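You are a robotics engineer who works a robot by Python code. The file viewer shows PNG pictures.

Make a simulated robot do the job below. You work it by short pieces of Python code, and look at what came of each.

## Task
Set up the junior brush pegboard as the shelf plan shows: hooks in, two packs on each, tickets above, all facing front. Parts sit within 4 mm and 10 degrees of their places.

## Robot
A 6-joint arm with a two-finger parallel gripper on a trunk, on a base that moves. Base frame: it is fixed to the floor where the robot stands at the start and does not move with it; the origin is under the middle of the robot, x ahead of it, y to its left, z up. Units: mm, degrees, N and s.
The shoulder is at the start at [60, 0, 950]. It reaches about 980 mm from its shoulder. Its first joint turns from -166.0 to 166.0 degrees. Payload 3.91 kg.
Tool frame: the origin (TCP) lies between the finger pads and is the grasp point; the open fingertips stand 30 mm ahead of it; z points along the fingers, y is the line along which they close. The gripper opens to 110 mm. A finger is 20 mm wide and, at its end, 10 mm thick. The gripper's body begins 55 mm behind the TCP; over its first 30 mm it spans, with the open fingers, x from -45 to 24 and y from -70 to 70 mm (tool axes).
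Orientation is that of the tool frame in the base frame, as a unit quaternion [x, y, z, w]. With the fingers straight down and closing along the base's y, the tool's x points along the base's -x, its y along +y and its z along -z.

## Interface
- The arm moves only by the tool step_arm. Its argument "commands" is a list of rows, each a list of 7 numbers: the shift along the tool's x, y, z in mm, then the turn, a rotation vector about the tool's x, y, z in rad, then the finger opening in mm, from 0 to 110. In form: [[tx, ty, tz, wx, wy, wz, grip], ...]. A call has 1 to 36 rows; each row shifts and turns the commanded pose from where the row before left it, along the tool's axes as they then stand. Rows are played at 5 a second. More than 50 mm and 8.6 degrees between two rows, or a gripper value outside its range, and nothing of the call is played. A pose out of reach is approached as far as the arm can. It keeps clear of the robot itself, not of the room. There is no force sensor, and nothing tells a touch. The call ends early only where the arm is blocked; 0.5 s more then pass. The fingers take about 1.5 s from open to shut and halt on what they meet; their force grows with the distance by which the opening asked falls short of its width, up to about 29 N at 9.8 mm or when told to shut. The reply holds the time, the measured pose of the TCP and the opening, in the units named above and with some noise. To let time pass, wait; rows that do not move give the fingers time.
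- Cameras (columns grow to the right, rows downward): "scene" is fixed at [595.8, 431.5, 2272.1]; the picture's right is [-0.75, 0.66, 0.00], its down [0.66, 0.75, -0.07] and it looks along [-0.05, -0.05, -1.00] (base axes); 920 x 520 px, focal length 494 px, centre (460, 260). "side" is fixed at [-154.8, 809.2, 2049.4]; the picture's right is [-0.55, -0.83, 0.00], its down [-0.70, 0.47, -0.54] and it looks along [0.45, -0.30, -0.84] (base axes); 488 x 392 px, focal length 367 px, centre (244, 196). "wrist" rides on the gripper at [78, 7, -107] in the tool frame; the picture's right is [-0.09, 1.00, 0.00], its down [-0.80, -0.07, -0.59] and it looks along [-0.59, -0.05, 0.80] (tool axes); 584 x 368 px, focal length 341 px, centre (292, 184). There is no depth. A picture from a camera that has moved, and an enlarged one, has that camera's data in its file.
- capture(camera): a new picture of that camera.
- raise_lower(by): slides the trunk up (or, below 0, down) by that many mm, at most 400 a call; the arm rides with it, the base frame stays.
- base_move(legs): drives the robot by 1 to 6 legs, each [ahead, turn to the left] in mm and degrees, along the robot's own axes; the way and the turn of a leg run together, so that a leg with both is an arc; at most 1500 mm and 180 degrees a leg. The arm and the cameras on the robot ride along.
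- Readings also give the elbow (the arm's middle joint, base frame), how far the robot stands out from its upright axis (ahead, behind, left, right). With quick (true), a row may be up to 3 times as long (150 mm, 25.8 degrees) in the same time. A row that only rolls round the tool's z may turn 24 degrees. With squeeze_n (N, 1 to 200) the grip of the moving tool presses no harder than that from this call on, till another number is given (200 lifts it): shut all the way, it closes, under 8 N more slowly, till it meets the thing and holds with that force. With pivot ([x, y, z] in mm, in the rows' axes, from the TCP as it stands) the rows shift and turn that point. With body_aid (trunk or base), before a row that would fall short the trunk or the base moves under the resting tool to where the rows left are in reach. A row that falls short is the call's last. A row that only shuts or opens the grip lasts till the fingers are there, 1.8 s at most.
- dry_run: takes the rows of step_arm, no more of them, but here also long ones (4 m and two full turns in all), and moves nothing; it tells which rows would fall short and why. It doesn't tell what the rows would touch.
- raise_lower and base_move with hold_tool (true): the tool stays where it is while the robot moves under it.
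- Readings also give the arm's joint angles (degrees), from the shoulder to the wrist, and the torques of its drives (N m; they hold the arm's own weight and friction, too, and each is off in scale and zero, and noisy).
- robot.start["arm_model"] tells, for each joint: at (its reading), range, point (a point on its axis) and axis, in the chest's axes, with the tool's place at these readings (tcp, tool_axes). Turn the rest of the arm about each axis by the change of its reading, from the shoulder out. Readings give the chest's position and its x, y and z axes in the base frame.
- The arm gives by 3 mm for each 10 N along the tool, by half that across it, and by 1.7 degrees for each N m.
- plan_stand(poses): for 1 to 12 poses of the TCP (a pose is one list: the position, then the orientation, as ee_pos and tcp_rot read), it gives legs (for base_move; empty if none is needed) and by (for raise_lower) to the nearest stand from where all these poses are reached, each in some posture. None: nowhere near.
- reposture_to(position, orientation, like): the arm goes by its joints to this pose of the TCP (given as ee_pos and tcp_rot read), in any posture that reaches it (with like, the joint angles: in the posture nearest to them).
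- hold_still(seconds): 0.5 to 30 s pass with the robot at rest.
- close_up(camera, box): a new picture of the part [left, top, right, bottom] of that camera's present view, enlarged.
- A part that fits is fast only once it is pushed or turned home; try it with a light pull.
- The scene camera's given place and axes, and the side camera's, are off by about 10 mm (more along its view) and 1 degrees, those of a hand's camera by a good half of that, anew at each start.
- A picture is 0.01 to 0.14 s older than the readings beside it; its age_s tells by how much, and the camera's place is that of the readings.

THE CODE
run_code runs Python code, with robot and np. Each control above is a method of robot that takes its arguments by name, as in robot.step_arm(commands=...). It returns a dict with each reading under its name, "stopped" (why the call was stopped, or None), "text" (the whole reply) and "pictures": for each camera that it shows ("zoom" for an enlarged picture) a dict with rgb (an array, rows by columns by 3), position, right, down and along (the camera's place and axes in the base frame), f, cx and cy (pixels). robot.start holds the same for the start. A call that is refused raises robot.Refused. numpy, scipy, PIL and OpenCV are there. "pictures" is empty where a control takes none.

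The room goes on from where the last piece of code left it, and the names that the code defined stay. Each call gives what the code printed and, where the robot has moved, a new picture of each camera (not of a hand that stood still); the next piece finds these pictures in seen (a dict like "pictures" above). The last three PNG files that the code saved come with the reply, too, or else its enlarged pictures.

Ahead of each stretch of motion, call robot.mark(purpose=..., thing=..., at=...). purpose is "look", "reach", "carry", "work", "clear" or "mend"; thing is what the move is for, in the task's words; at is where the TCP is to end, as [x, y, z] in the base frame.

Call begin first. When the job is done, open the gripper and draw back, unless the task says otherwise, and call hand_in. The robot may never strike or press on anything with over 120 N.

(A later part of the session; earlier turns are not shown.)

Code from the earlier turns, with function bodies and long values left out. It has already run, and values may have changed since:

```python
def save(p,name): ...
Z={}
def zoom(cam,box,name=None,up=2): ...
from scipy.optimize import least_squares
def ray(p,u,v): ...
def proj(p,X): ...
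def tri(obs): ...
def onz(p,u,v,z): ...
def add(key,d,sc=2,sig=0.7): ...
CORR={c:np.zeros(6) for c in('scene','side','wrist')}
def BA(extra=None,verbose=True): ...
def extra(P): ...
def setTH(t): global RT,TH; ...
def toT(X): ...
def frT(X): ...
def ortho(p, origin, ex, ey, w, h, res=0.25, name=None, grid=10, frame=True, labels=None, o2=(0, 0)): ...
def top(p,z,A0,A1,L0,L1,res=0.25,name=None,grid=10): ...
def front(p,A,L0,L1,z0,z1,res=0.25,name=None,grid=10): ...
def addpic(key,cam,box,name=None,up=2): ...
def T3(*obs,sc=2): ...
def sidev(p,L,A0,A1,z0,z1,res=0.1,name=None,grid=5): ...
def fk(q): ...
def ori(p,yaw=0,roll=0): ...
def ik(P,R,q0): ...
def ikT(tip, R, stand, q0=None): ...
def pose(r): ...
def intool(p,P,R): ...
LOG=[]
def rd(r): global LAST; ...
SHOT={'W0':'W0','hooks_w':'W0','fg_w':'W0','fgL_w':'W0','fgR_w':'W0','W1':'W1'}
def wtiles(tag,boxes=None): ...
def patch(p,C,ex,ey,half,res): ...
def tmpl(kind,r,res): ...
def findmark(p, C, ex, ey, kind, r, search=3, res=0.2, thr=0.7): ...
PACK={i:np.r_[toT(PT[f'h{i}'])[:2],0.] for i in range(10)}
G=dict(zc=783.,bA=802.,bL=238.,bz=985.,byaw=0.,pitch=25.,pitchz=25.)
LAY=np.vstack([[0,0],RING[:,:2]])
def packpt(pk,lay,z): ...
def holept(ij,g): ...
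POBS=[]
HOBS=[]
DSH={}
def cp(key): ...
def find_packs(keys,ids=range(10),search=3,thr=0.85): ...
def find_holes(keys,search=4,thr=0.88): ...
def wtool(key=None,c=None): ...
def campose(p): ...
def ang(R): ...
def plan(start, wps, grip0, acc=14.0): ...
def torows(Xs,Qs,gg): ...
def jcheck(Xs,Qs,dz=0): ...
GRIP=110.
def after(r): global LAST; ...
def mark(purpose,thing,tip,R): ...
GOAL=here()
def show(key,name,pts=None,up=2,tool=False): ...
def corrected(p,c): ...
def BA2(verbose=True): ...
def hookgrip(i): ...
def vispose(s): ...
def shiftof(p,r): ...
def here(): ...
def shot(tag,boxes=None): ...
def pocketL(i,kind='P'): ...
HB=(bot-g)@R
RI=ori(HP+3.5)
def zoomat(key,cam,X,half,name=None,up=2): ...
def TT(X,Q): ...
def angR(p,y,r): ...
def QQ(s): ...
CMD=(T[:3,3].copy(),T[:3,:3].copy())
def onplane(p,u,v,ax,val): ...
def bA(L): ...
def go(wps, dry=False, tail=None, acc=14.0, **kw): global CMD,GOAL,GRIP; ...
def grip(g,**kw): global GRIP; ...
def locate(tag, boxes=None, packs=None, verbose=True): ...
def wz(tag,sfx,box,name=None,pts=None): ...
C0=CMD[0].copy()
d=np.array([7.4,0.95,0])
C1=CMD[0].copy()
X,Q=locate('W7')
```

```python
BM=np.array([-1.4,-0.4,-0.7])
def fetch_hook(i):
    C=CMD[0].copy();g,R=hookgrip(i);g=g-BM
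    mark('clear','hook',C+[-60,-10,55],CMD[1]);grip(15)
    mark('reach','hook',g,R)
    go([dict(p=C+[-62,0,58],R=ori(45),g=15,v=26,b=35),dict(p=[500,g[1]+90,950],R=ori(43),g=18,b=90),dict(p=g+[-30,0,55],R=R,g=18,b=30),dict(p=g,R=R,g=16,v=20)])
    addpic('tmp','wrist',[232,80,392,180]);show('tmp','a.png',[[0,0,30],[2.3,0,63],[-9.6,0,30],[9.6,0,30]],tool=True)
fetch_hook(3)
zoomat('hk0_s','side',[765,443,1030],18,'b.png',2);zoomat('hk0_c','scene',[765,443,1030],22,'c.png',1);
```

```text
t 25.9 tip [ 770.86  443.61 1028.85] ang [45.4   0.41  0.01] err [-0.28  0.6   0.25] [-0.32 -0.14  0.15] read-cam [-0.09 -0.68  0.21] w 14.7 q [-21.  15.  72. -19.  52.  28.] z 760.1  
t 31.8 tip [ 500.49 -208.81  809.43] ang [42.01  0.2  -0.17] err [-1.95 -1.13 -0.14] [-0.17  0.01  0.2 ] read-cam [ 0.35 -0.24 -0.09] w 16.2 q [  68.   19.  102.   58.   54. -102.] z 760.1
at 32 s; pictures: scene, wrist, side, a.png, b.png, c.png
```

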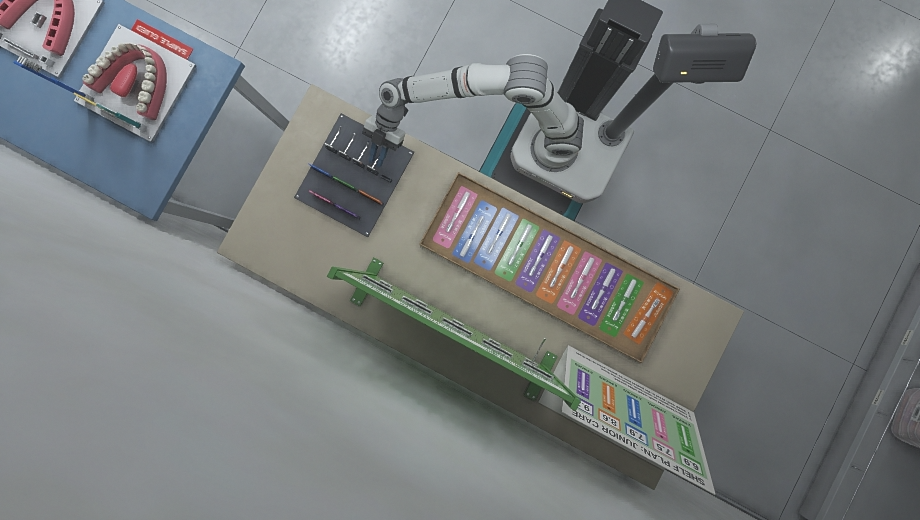

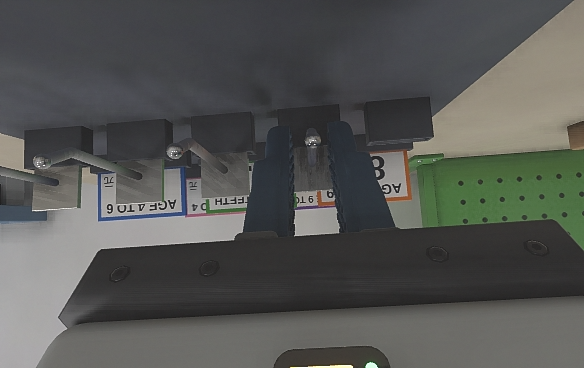

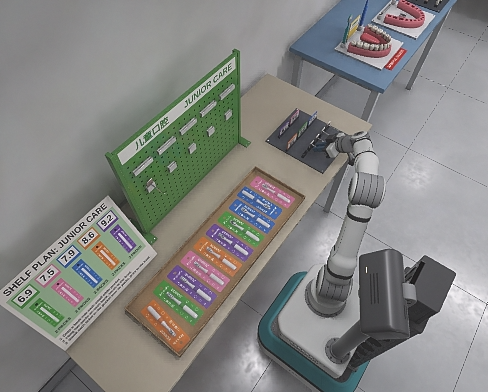

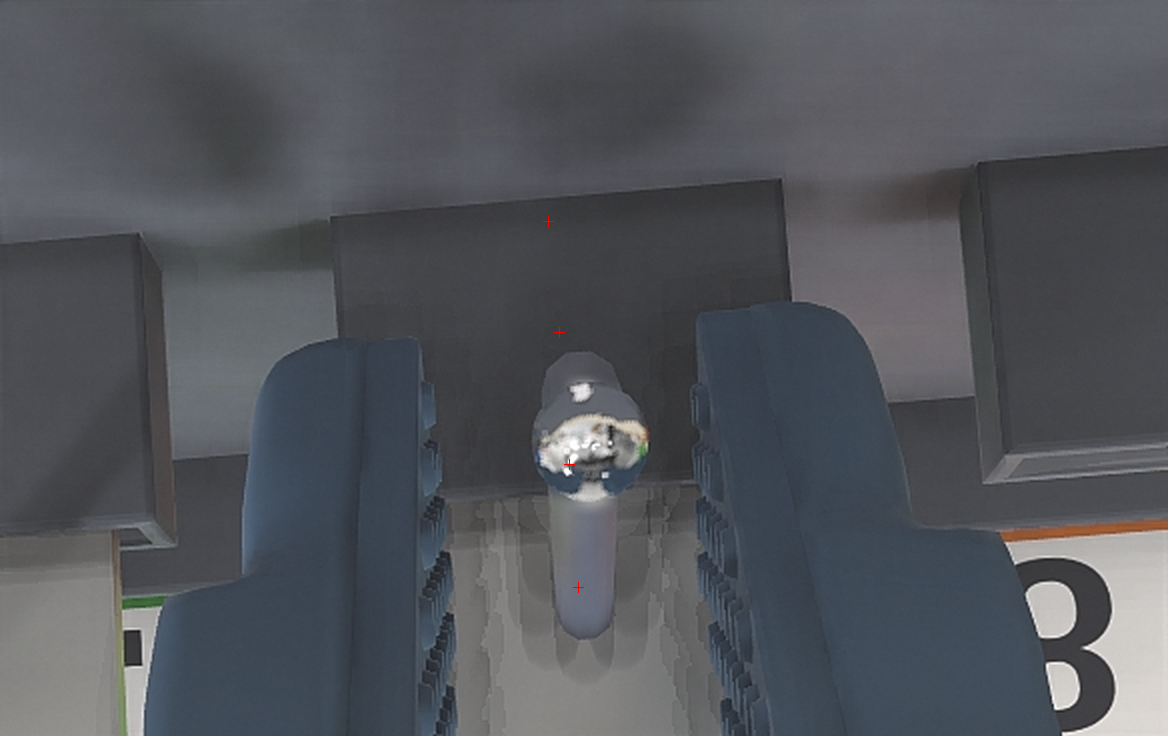

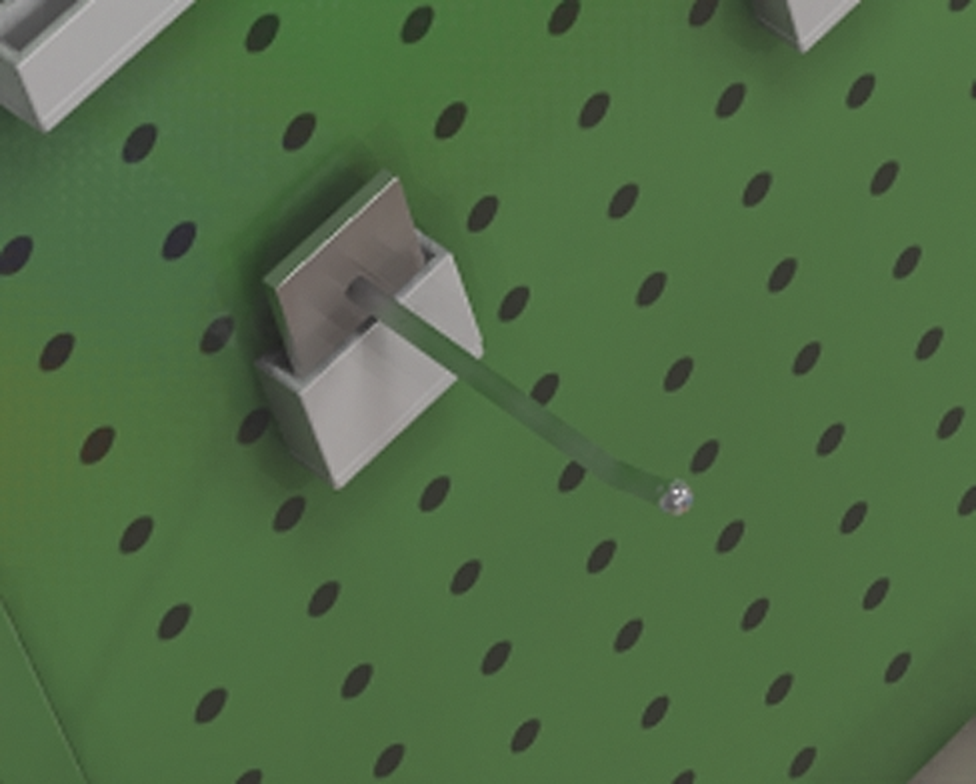

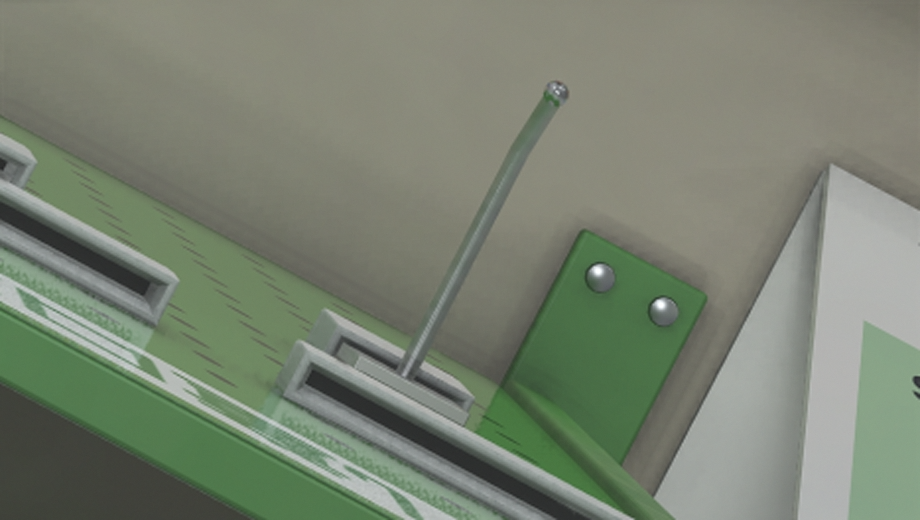

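```python
PL=[443.35,338.05,233.3,128.8,24.3]
def carry_hook(j,dL=0):
    g=CMD[0]+[0,dL,0];R=CMD[1]
    if dL:go([dict(p=g,g=10)],tail=[0])
    else:grip(0)
    pre=np.array([bA(PL[j])-28.65+0.5,PL[j]-0.2,1062.5])
    mark('carry','hook',pre+[0,0,-33],RI)
    go([dict(p=g+[0,0,45],R=R,g=0,v=16,b=15),dict(p=[540,g[1]+(pre[1]-g[1])*0.15,960],R=ori(44),b=80),dict(p=pre+[-65,-20,22],R=RI,b=40),dict(p=pre,R=RI,v=18)])
    tag=f'H{j}';X,Q=locate(tag);k=wz(tag,'z',[237,70,377,160])
    pts=[frT([bA(PL[j])-10*a,PL[j]+s*16.35,1027.7]) for a in(0,1) for s in(-1,1)]+[frT(X+Q@v) for v in PLATE]
    show(k,'a.png',pts);zoomat(tag+'_c','scene',[780,PL[j],1060],16);show(tag+'_c','b.png',[frT(X+Q@v) for v in PLATE],1)
    print('plate',[X+Q@v for v in PLATE]);return X,Q
X5,Q5=vispose('W5');PLATE=[(np.array(p)-X5)@Q5 for p in([785,429.47,1045.5],[785,455.48,1045.63],[785.48,429.41,1089.68],[785.31,455.13,1089.52])]
X,Q=carry_hook(1,0.7)
```

```text
t 32.8 tip [ 499.59 -207.5   809.34] ang [42.02  0.21 -0.11] err [-2.85 -0.51 -0.23] [-0.11  0.02  0.21] read-cam [ 0.   -0.03 -0.49] w 2.7 q [  68.   19.  103.   58.   54. -102.] z 760.2  
t 37.6 tip [ 770.63  337.6  1061.9 ] ang [45.29 -0.06 -0.05] err [-0.27 -0.25 -0.6 ] [-0.05 -0.21 -0.06] read-cam [ 0.38  0.23 -0.21] w 2.7 q [-10.  11.  71.  -9.  53.  13.] z 760.1  
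H1 marks 46 rms 0.26 shift [-0.57  0.1  -0.38 -0.   -0.02  0.03] tip [ 770.24  336.98 1062.03] [45.29 -0.09 -0.02] minus cmd [-0.66 -0.87 -0.47]
plate [array([ 792.01,  323.86, 1036.85]), array([ 792.15,  349.87, 1036.87]), array([ 792.45,  323.97, 1081.03]), array([ 792.42,  349.69, 1080.77])]
at 38 s; pictures: scene, wrist, side, a.png, b.png
```

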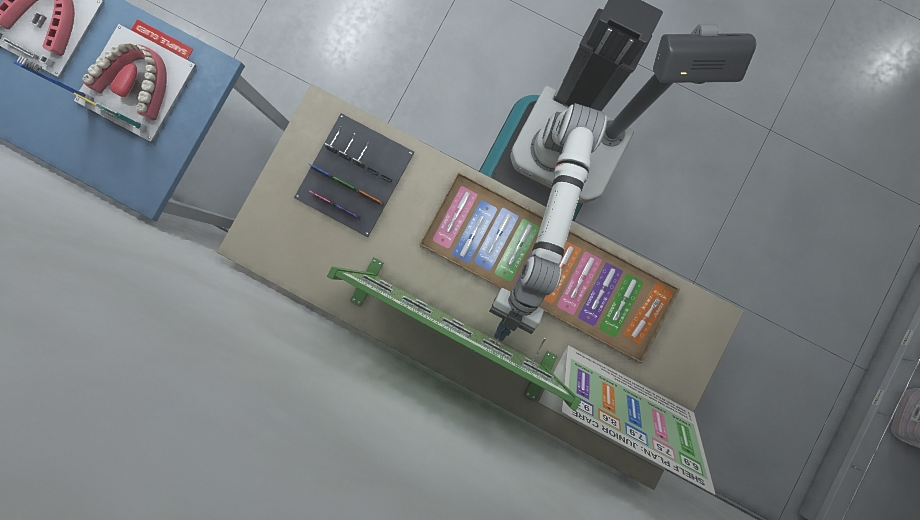

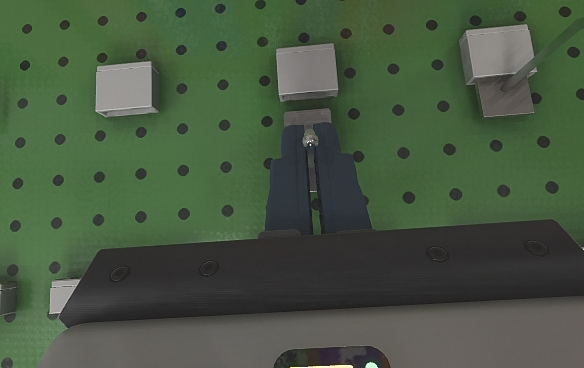

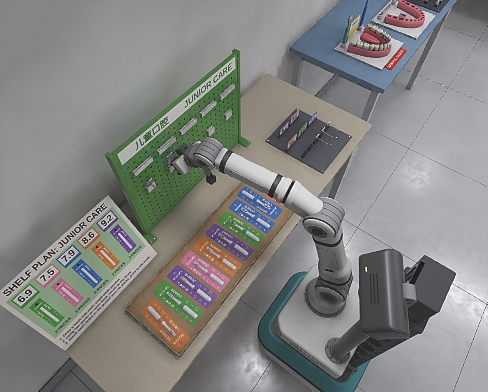

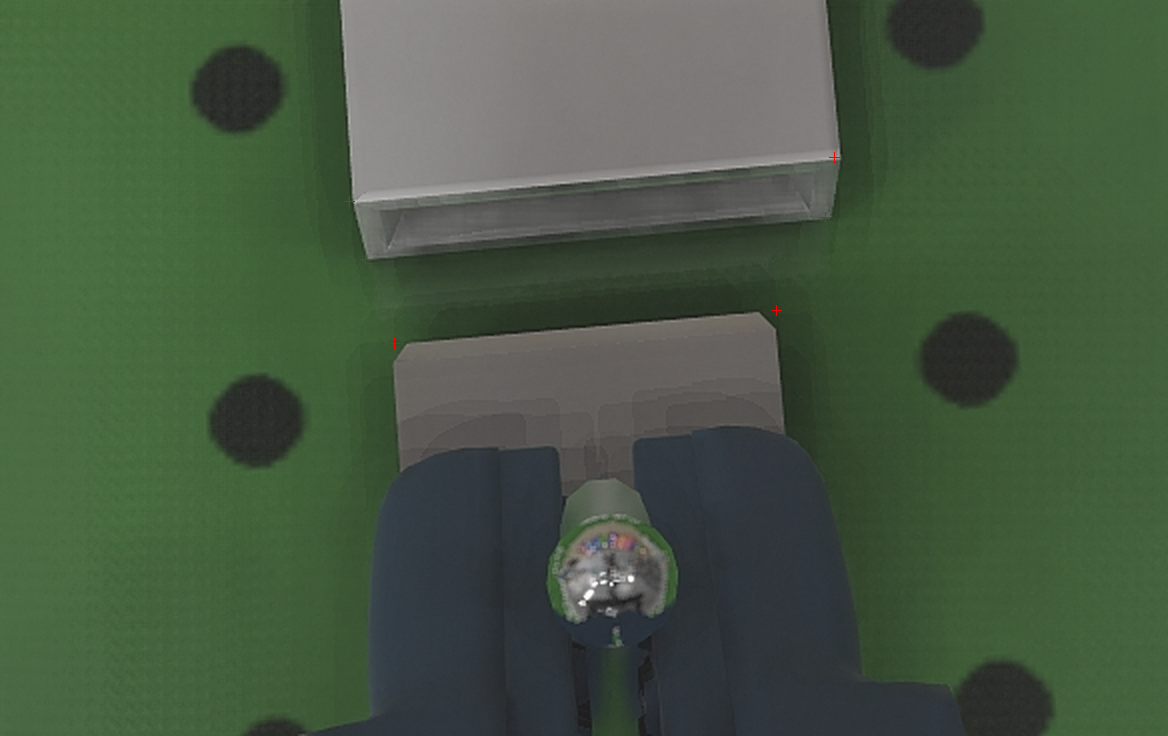

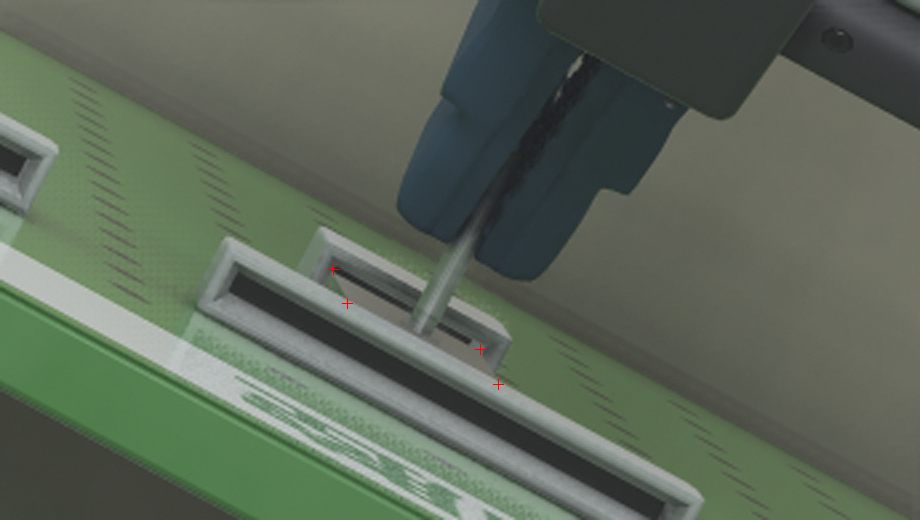

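```python
def seat_hook(dA,dL,zend):
    C=CMD[0].copy();e=np.array([C[0]+dA,C[1]+dL,zend]);mark('carry','hook',e,CMD[1])
    go([dict(p=C+[dA,dL,-3],v=3,b=1),dict(p=C+[dA,dL,-14],v=5,b=1),dict(p=e,v=8)])
    X,Q=locate('Hs');wz('Hs','z',[237,70,377,200],'a.png');print(LAST['joint torques'],LOG[-2]['joint torques'])
seat_hook(0.3,1.3,1027.6)
```

```text
t 39.3 tip [ 769.35  339.16 1029.63] ang [45.04  0.01 -0.25] err [-1.85  0.01  2.03] [-0.25 -0.46  0.01] read-cam [-0.33  0.23 -0.15] w 2.7 q [-10.  10.  78. -10.  48.  14.] z 760.3  
Hs marks 50 rms 0.28 shift [-0.83  0.22  1.21  0.13 -0.03  0.08] tip [ 770.43  338.22 1029.25] [45.17 -0.02 -0.16] minus cmd [-0.77 -0.93  1.65]
[0.02, -13.43, 0.13, -7.2, -0.07, 0.09, 0.06] [0.55, -16.43, 0.13, -9.23, -0.04, -0.91, -0.04]
at 39 s; pictures: scene, wrist, side, a.png
```

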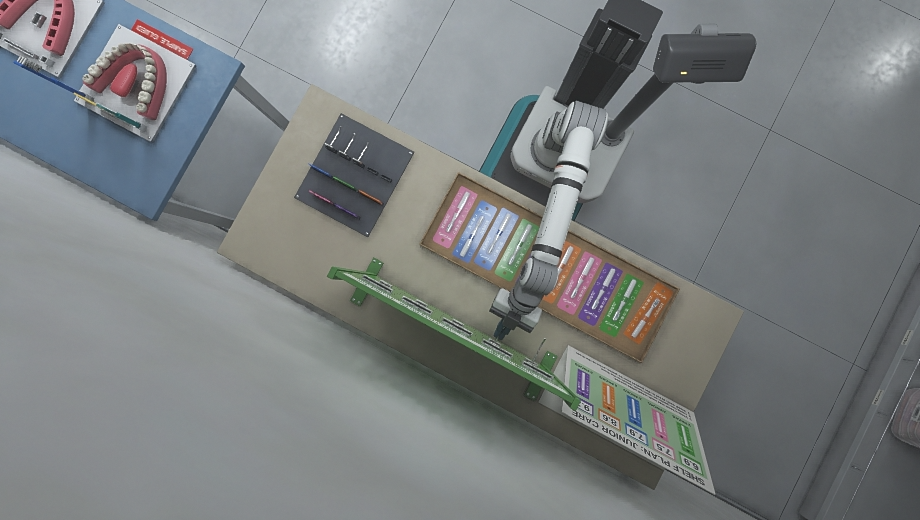

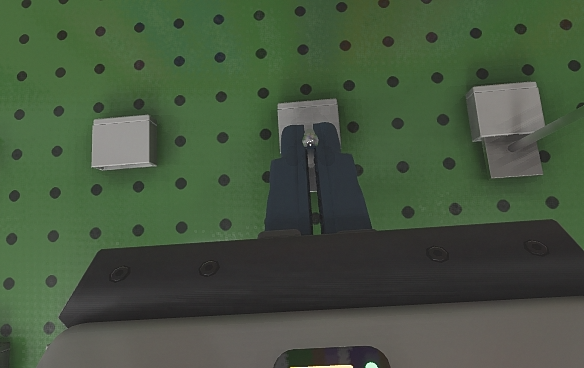

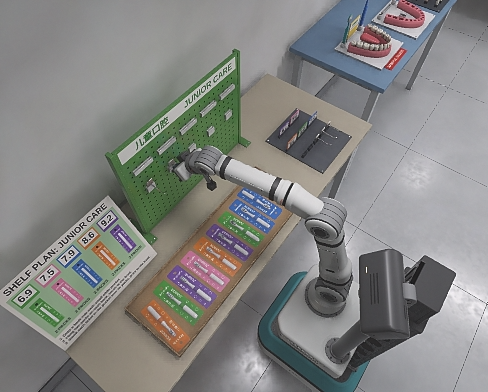

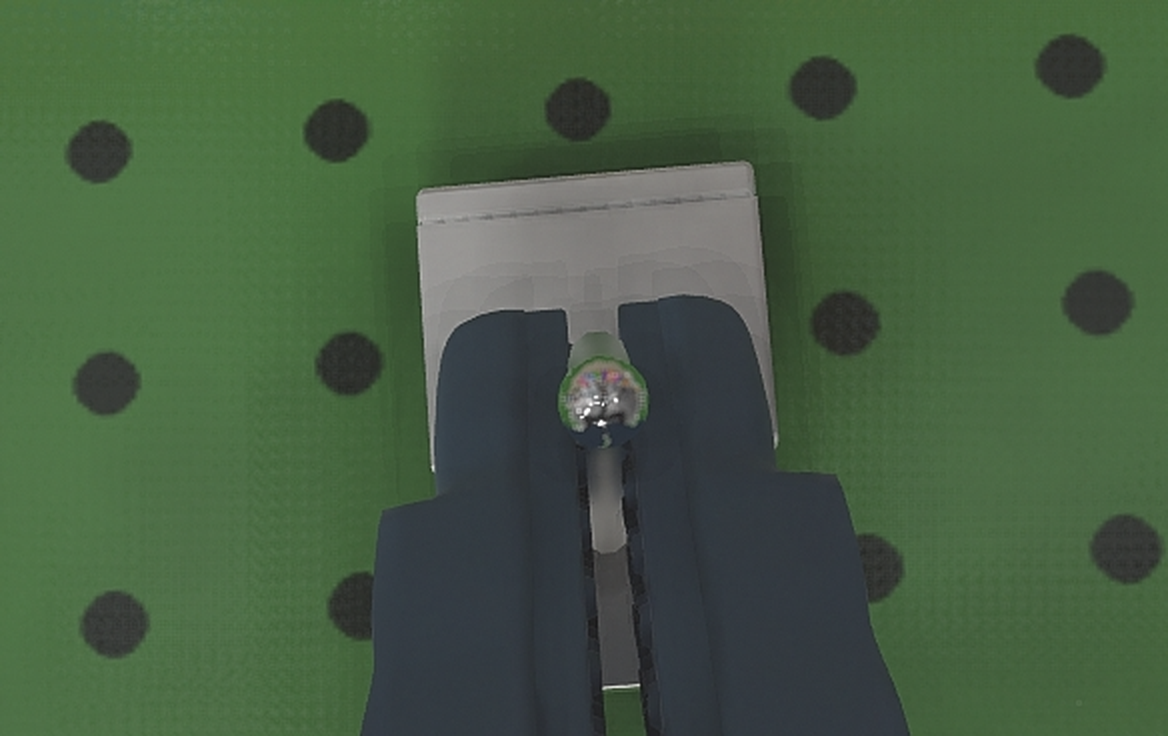

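```python
BM=np.array([-1.7,-1.1,-1.3])
fetch_hook(2)
show('H1_0','b.png',[frT([bA(PL[2])-10*a,PL[2]+s*16.35,1027.7]) for a in(0,1) for s in(-1,1)])
```

```text
t 40.1 tip [ 771.3   338.64 1026.25] ang [45.57  0.06  0.05] err [ 0.1  -0.51 -1.35] [0.05 0.07 0.06] read-cam [ 0.47 -0.22 -0.34] w 14.7 q [-10.  10.  78. -10.  48.  14.] z 760.1  
t 45.3 tip [ 501.3  -255.58  809.01] ang [42.02  0.19 -0.05] err [-1.44 -0.67 -1.16] [-0.05  0.02  0.19] read-cam [ 0.08  0.06 -0.02] w 16.0 q [  70.   25.   94.   56.   57. -100.] z 760.2
at 45 s; pictures: scene, wrist, side, a.png, b.png
```

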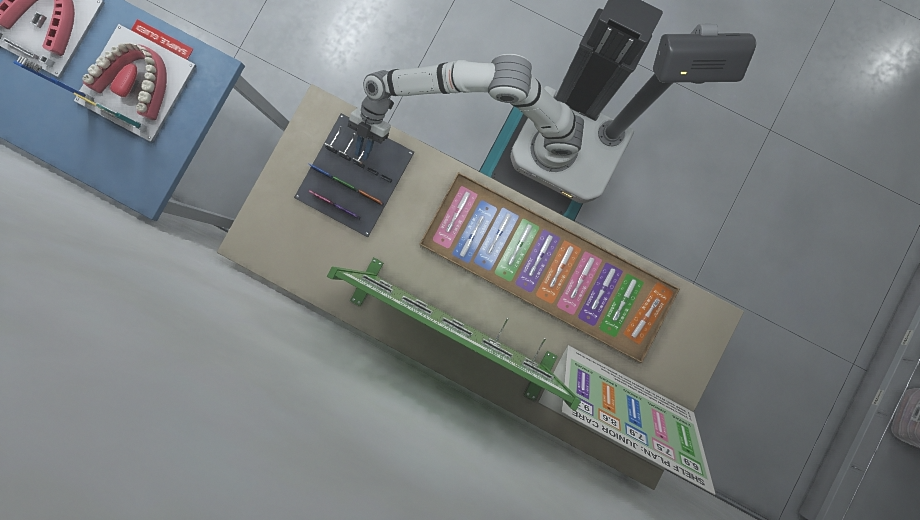

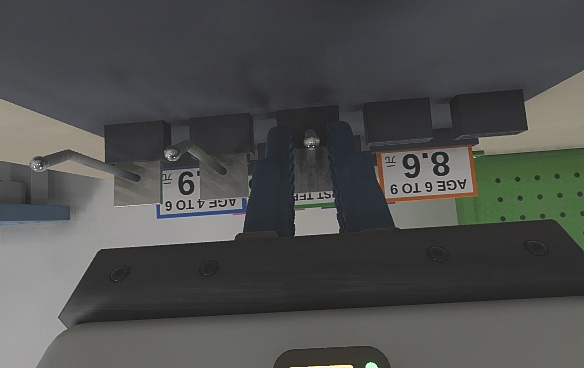

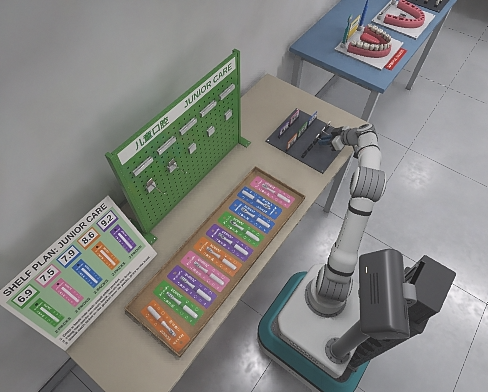

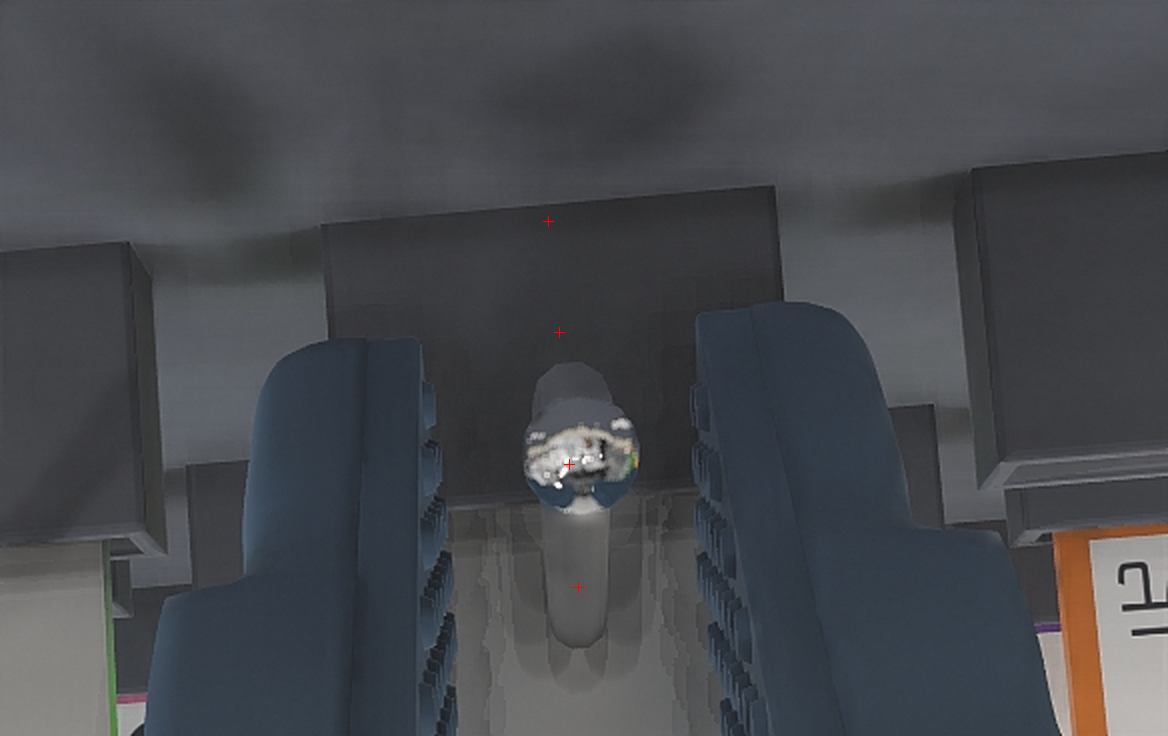

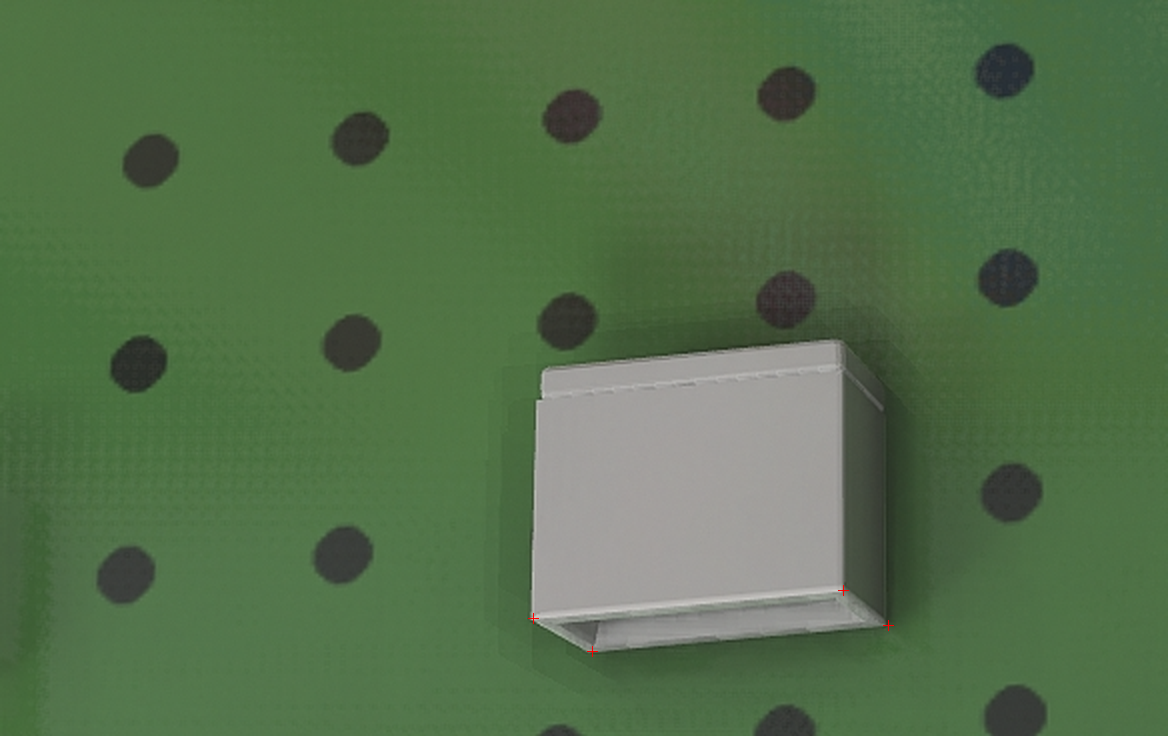

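```python
PL[1]=338.25;PL[2]=233.2;PL[3]=128.2;PL[4]=23.2
def carry_hook(j,dL=0):
    g=CMD[0]+[0,dL,0];R=CMD[1]
    if dL:go([dict(p=g,g=10)],tail=[0])
    else:grip(0)
    pre=np.array([bA(PL[j])-28.65+0.9,PL[j]+0.7,1061.5])
    mark('carry','hook',pre+[0,0,-33],RI)
    go([dict(p=g+[0,0,45],R=R,g=0,v=16,b=15),dict(p=[540,g[1]+(pre[1]-g[1])*0.15,960],R=ori(44),b=80),dict(p=pre+[-65,-20,22],R=RI,b=40),dict(p=pre,R=RI,v=18)])
    tag=f'H{j}';X,Q=locate(tag);k=wz(tag,'z',[237,70,377,160])
    pts=[frT([bA(PL[j])-10*a,PL[j]+s*16.35,1027.7]) for a in(0,1) for s in(-1,1)]+[frT(X+Q@v) for v in PLATE]
    show(k,'a.png',pts);zoomat(tag+'_c','scene',[780,PL[j],1060],16);show(tag+'_c','b.png',[frT(X+Q@v) for v in PLATE],1)
    print('plate',[X+Q@v for v in PLATE],'want front A',bA(PL[j])-6.5,'L',PL[j]);return X,Q
X,Q=carry_hook(2)
```

```text
t 46.1 tip [ 499.94 -256.37  808.5 ] ang [42.05  0.29  0.01] err [-2.8  -1.46 -1.67] [0.01 0.05 0.29] read-cam [ 0.3  -0.54  0.09] w 2.8 q [  70.   25.   94.   56.   57. -100.] z 760.1  
t 50.8 tip [ 770.42  233.87 1061.65] ang [45.34  0.2  -0.26] err [-0.69 -0.03  0.15] [-0.26 -0.16  0.2 ] read-cam [-0.1  -0.14 -0.71] w 2.8 q [ 3. 10. 73.  2. 52. -3.] z 760.2  
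H2 marks 50 rms 0.12 shift [-0.6  -0.58 -0.08  0.02 -0.02  0.08] tip [ 770.19  233.3  1061.  ] [45.36  0.18 -0.18] minus cmd [-0.91 -0.6  -0.5 ]
plate [array([ 792.  ,  220.21, 1035.83]), array([ 792.02,  246.22, 1035.78]), array([ 792.49,  220.45, 1080.01]), array([ 792.34,  246.17, 1079.67])] want front A 792.3512799024709 L 233.2
at 51 s; pictures: scene, wrist, side, a.png, b.png
```

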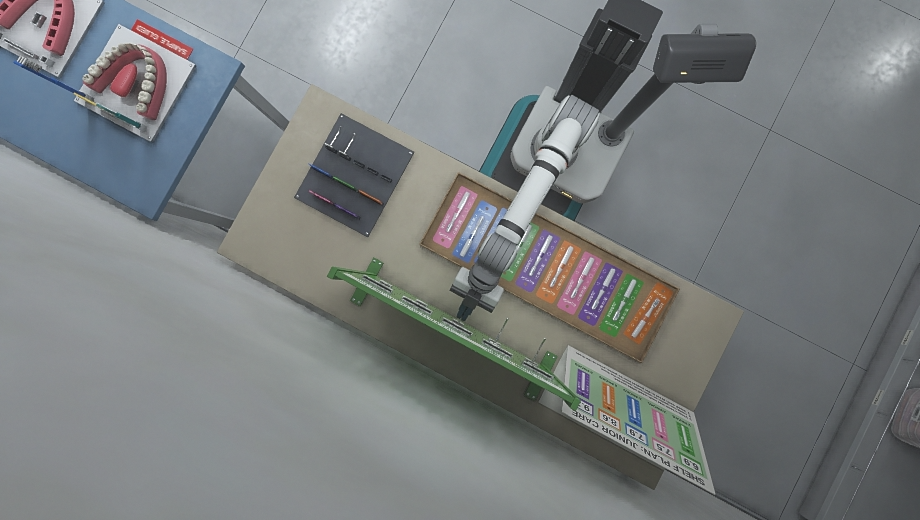

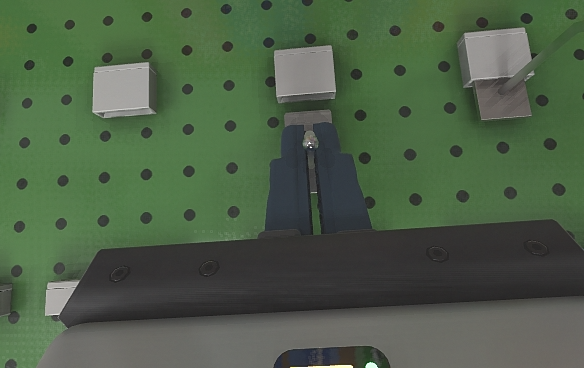

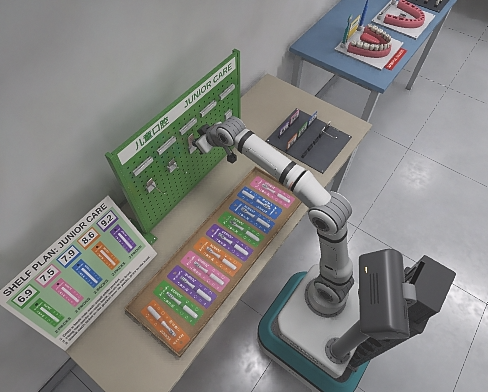

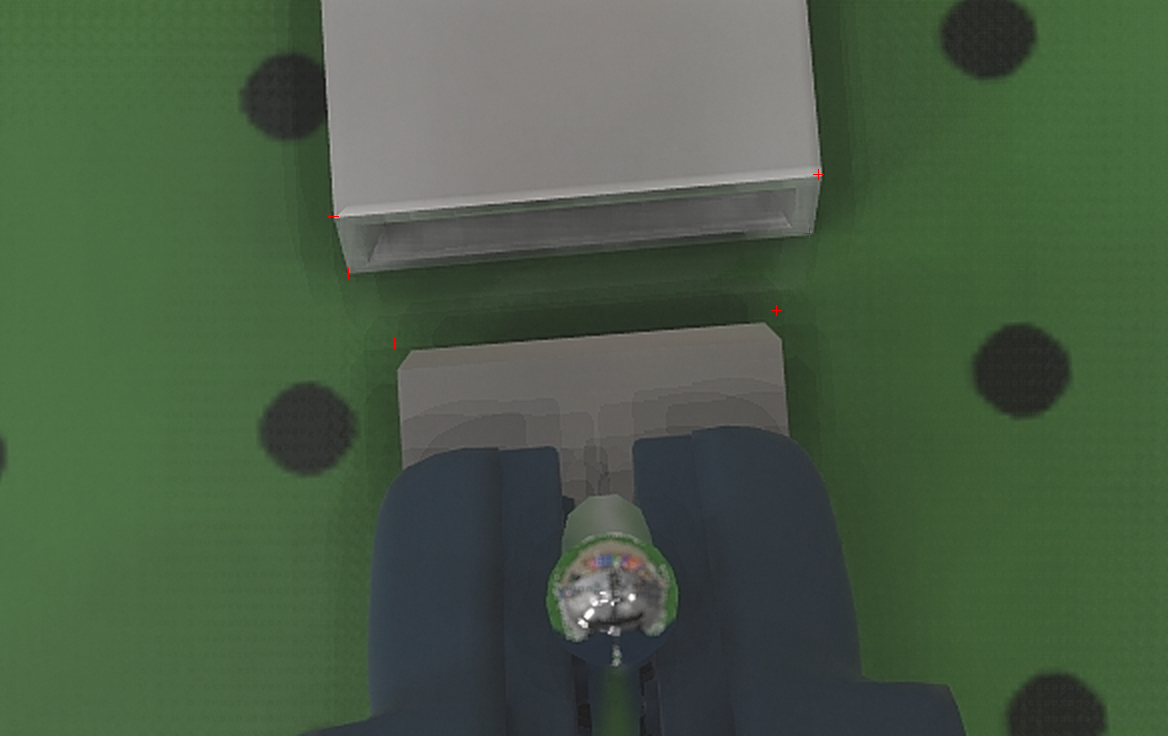

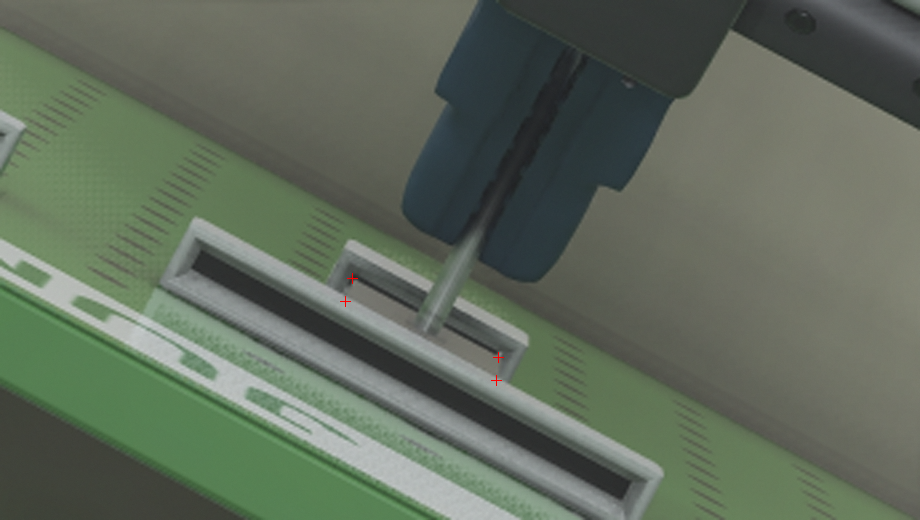

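```python
seat_hook(0.4,0,1027.0)
```

```text
t 52.3 tip [ 770.64  233.2  1028.56] ang [44.6   0.27 -0.23] err [-0.86 -0.7   1.56] [-0.23 -0.9   0.27] read-cam [-0.15 -0.03  0.27] w 2.8 q [ 3.  9. 80.  3. 46. -4.] z 760.3  
Hs marks 51 rms 0.14 shift [-0.3  -0.36 -0.13  0.01  0.    0.01] tip [ 770.43  232.95 1028.18] [44.61  0.27 -0.22] minus cmd [-1.07 -0.95  1.18]
[-0.03, -10.82, -0.26, -6.38, -0.03, 0.38, 0.07] [0.71, -14.97, -0.02, -9.61, 0.14, -0.75, 0.03]
at 52 s; pictures: scene, wrist, side, a.png
```

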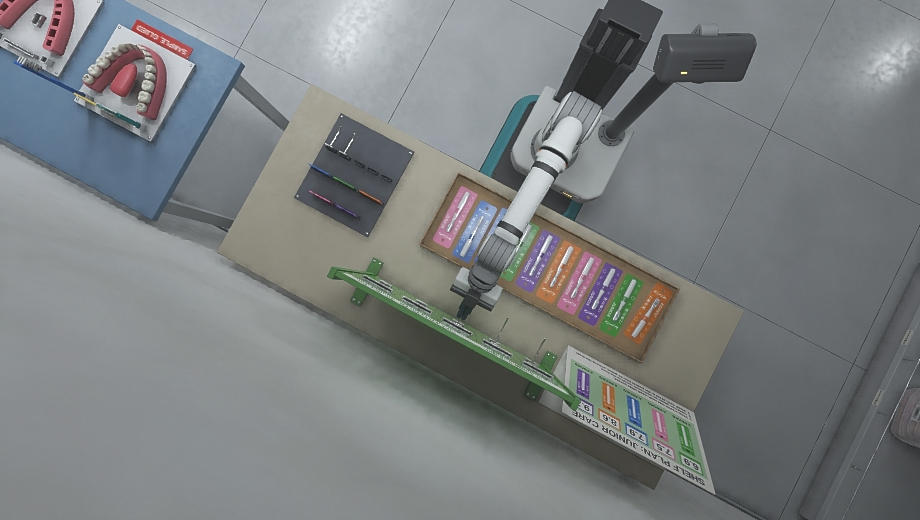

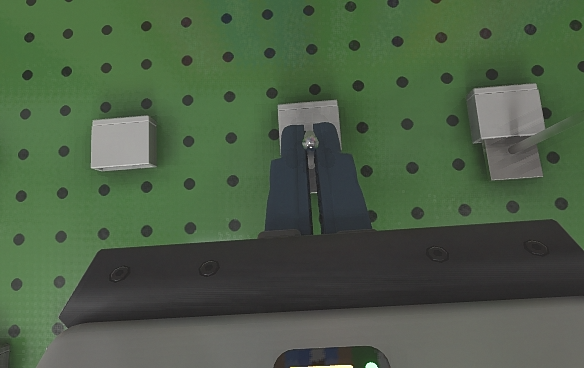

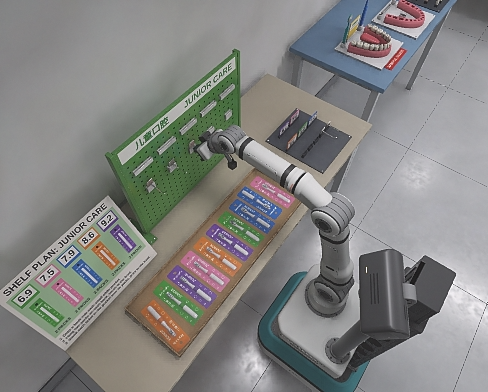

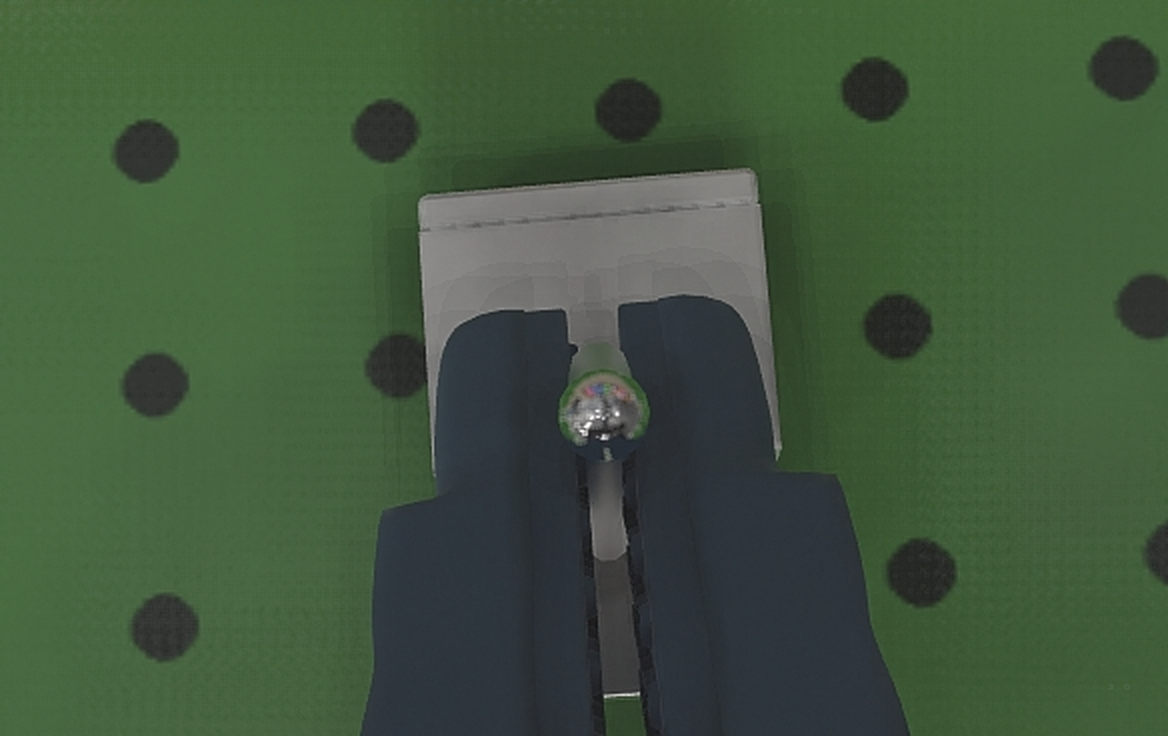

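```python
BM=np.array([-1.9,-1.1,-1.8])
fetch_hook(1)
```

```text
t 53.0 tip [ 769.36  233.47 1024.97] ang [45.29  0.23  0.  ] err [-2.15 -0.43 -2.03] [ 0.   -0.21  0.23] read-cam [ 0.38 -0.22  0.44] w 14.9 q [ 3.  9. 80.  3. 46. -4.] z 760.1  
t 57.8 tip [ 503.23 -303.54  809.87] ang [42.1   0.13 -0.09] err [ 0.29 -0.52 -0.8 ] [-0.09  0.1   0.13] read-cam [-0.23 -0.64 -0.28] w 16.6 q [ 71.  31.  84.  54.  60. -97.] z 760.2
at 58 s; pictures: scene, wrist, side, a.png
```

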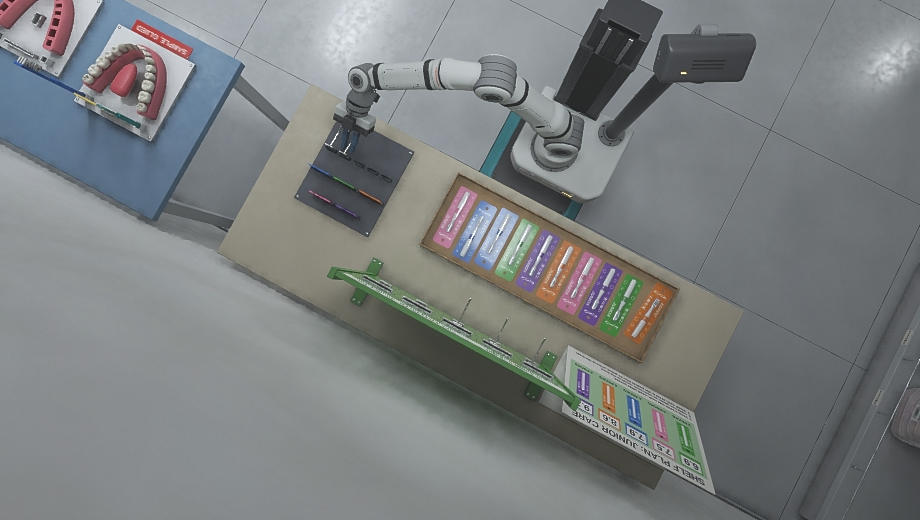

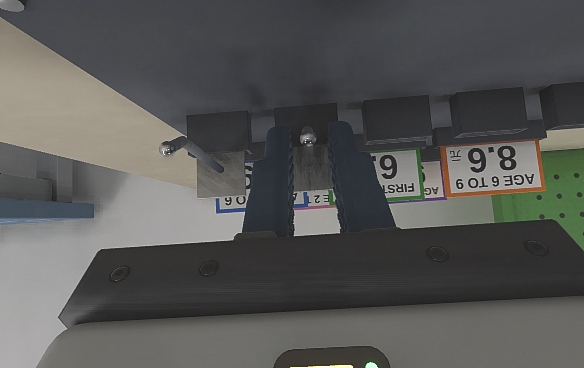

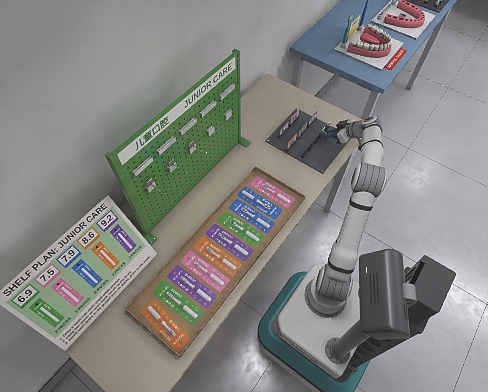

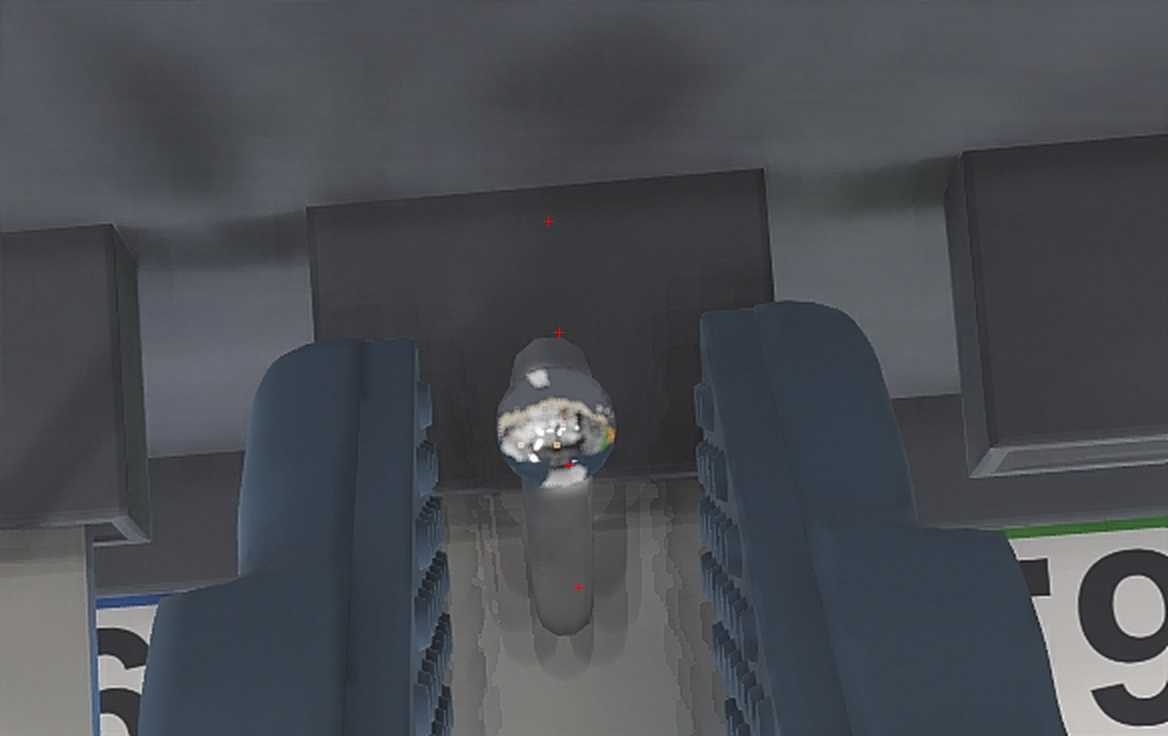

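```python
X,Q=carry_hook(3,-0.7)
```

```text
t 58.8 tip [ 502.99 -303.34  809.97] ang [42.2   0.13 -0.14] err [ 0.06  0.38 -0.7 ] [-0.14  0.2   0.12] read-cam [ 0.73  0.28 -0.38] w 2.8 q [ 71.  31.  83.  54.  60. -97.] z 760.2  
t 63.3 tip [ 770.11  127.76 1060.94] ang [45.49 -0.03 -0.03] err [-0.79 -1.14 -0.56] [-0.03 -0.01 -0.03] read-cam [ 0.53 -0.16 -0.08] w 2.8 q [ 15.  13.  70.  13.  55. -18.] z 760.1  
H3 marks 38 rms 0.12 shift [ 0.17  0.03  0.19 -0.02  0.01 -0.04] tip [ 770.32  127.92 1061.  ] [45.47 -0.02 -0.06] minus cmd [-0.58 -0.98 -0.5 ]
plate [array([ 792.03,  114.81, 1035.75]), array([ 792.14,  140.82, 1035.76]), array([ 792.62,  114.96, 1079.93]), array([ 792.55,  140.67, 1079.65])] want front A 792.1521703804284 L 128.2
at 63 s; pictures: scene, wrist, side, a.png, b.png
```

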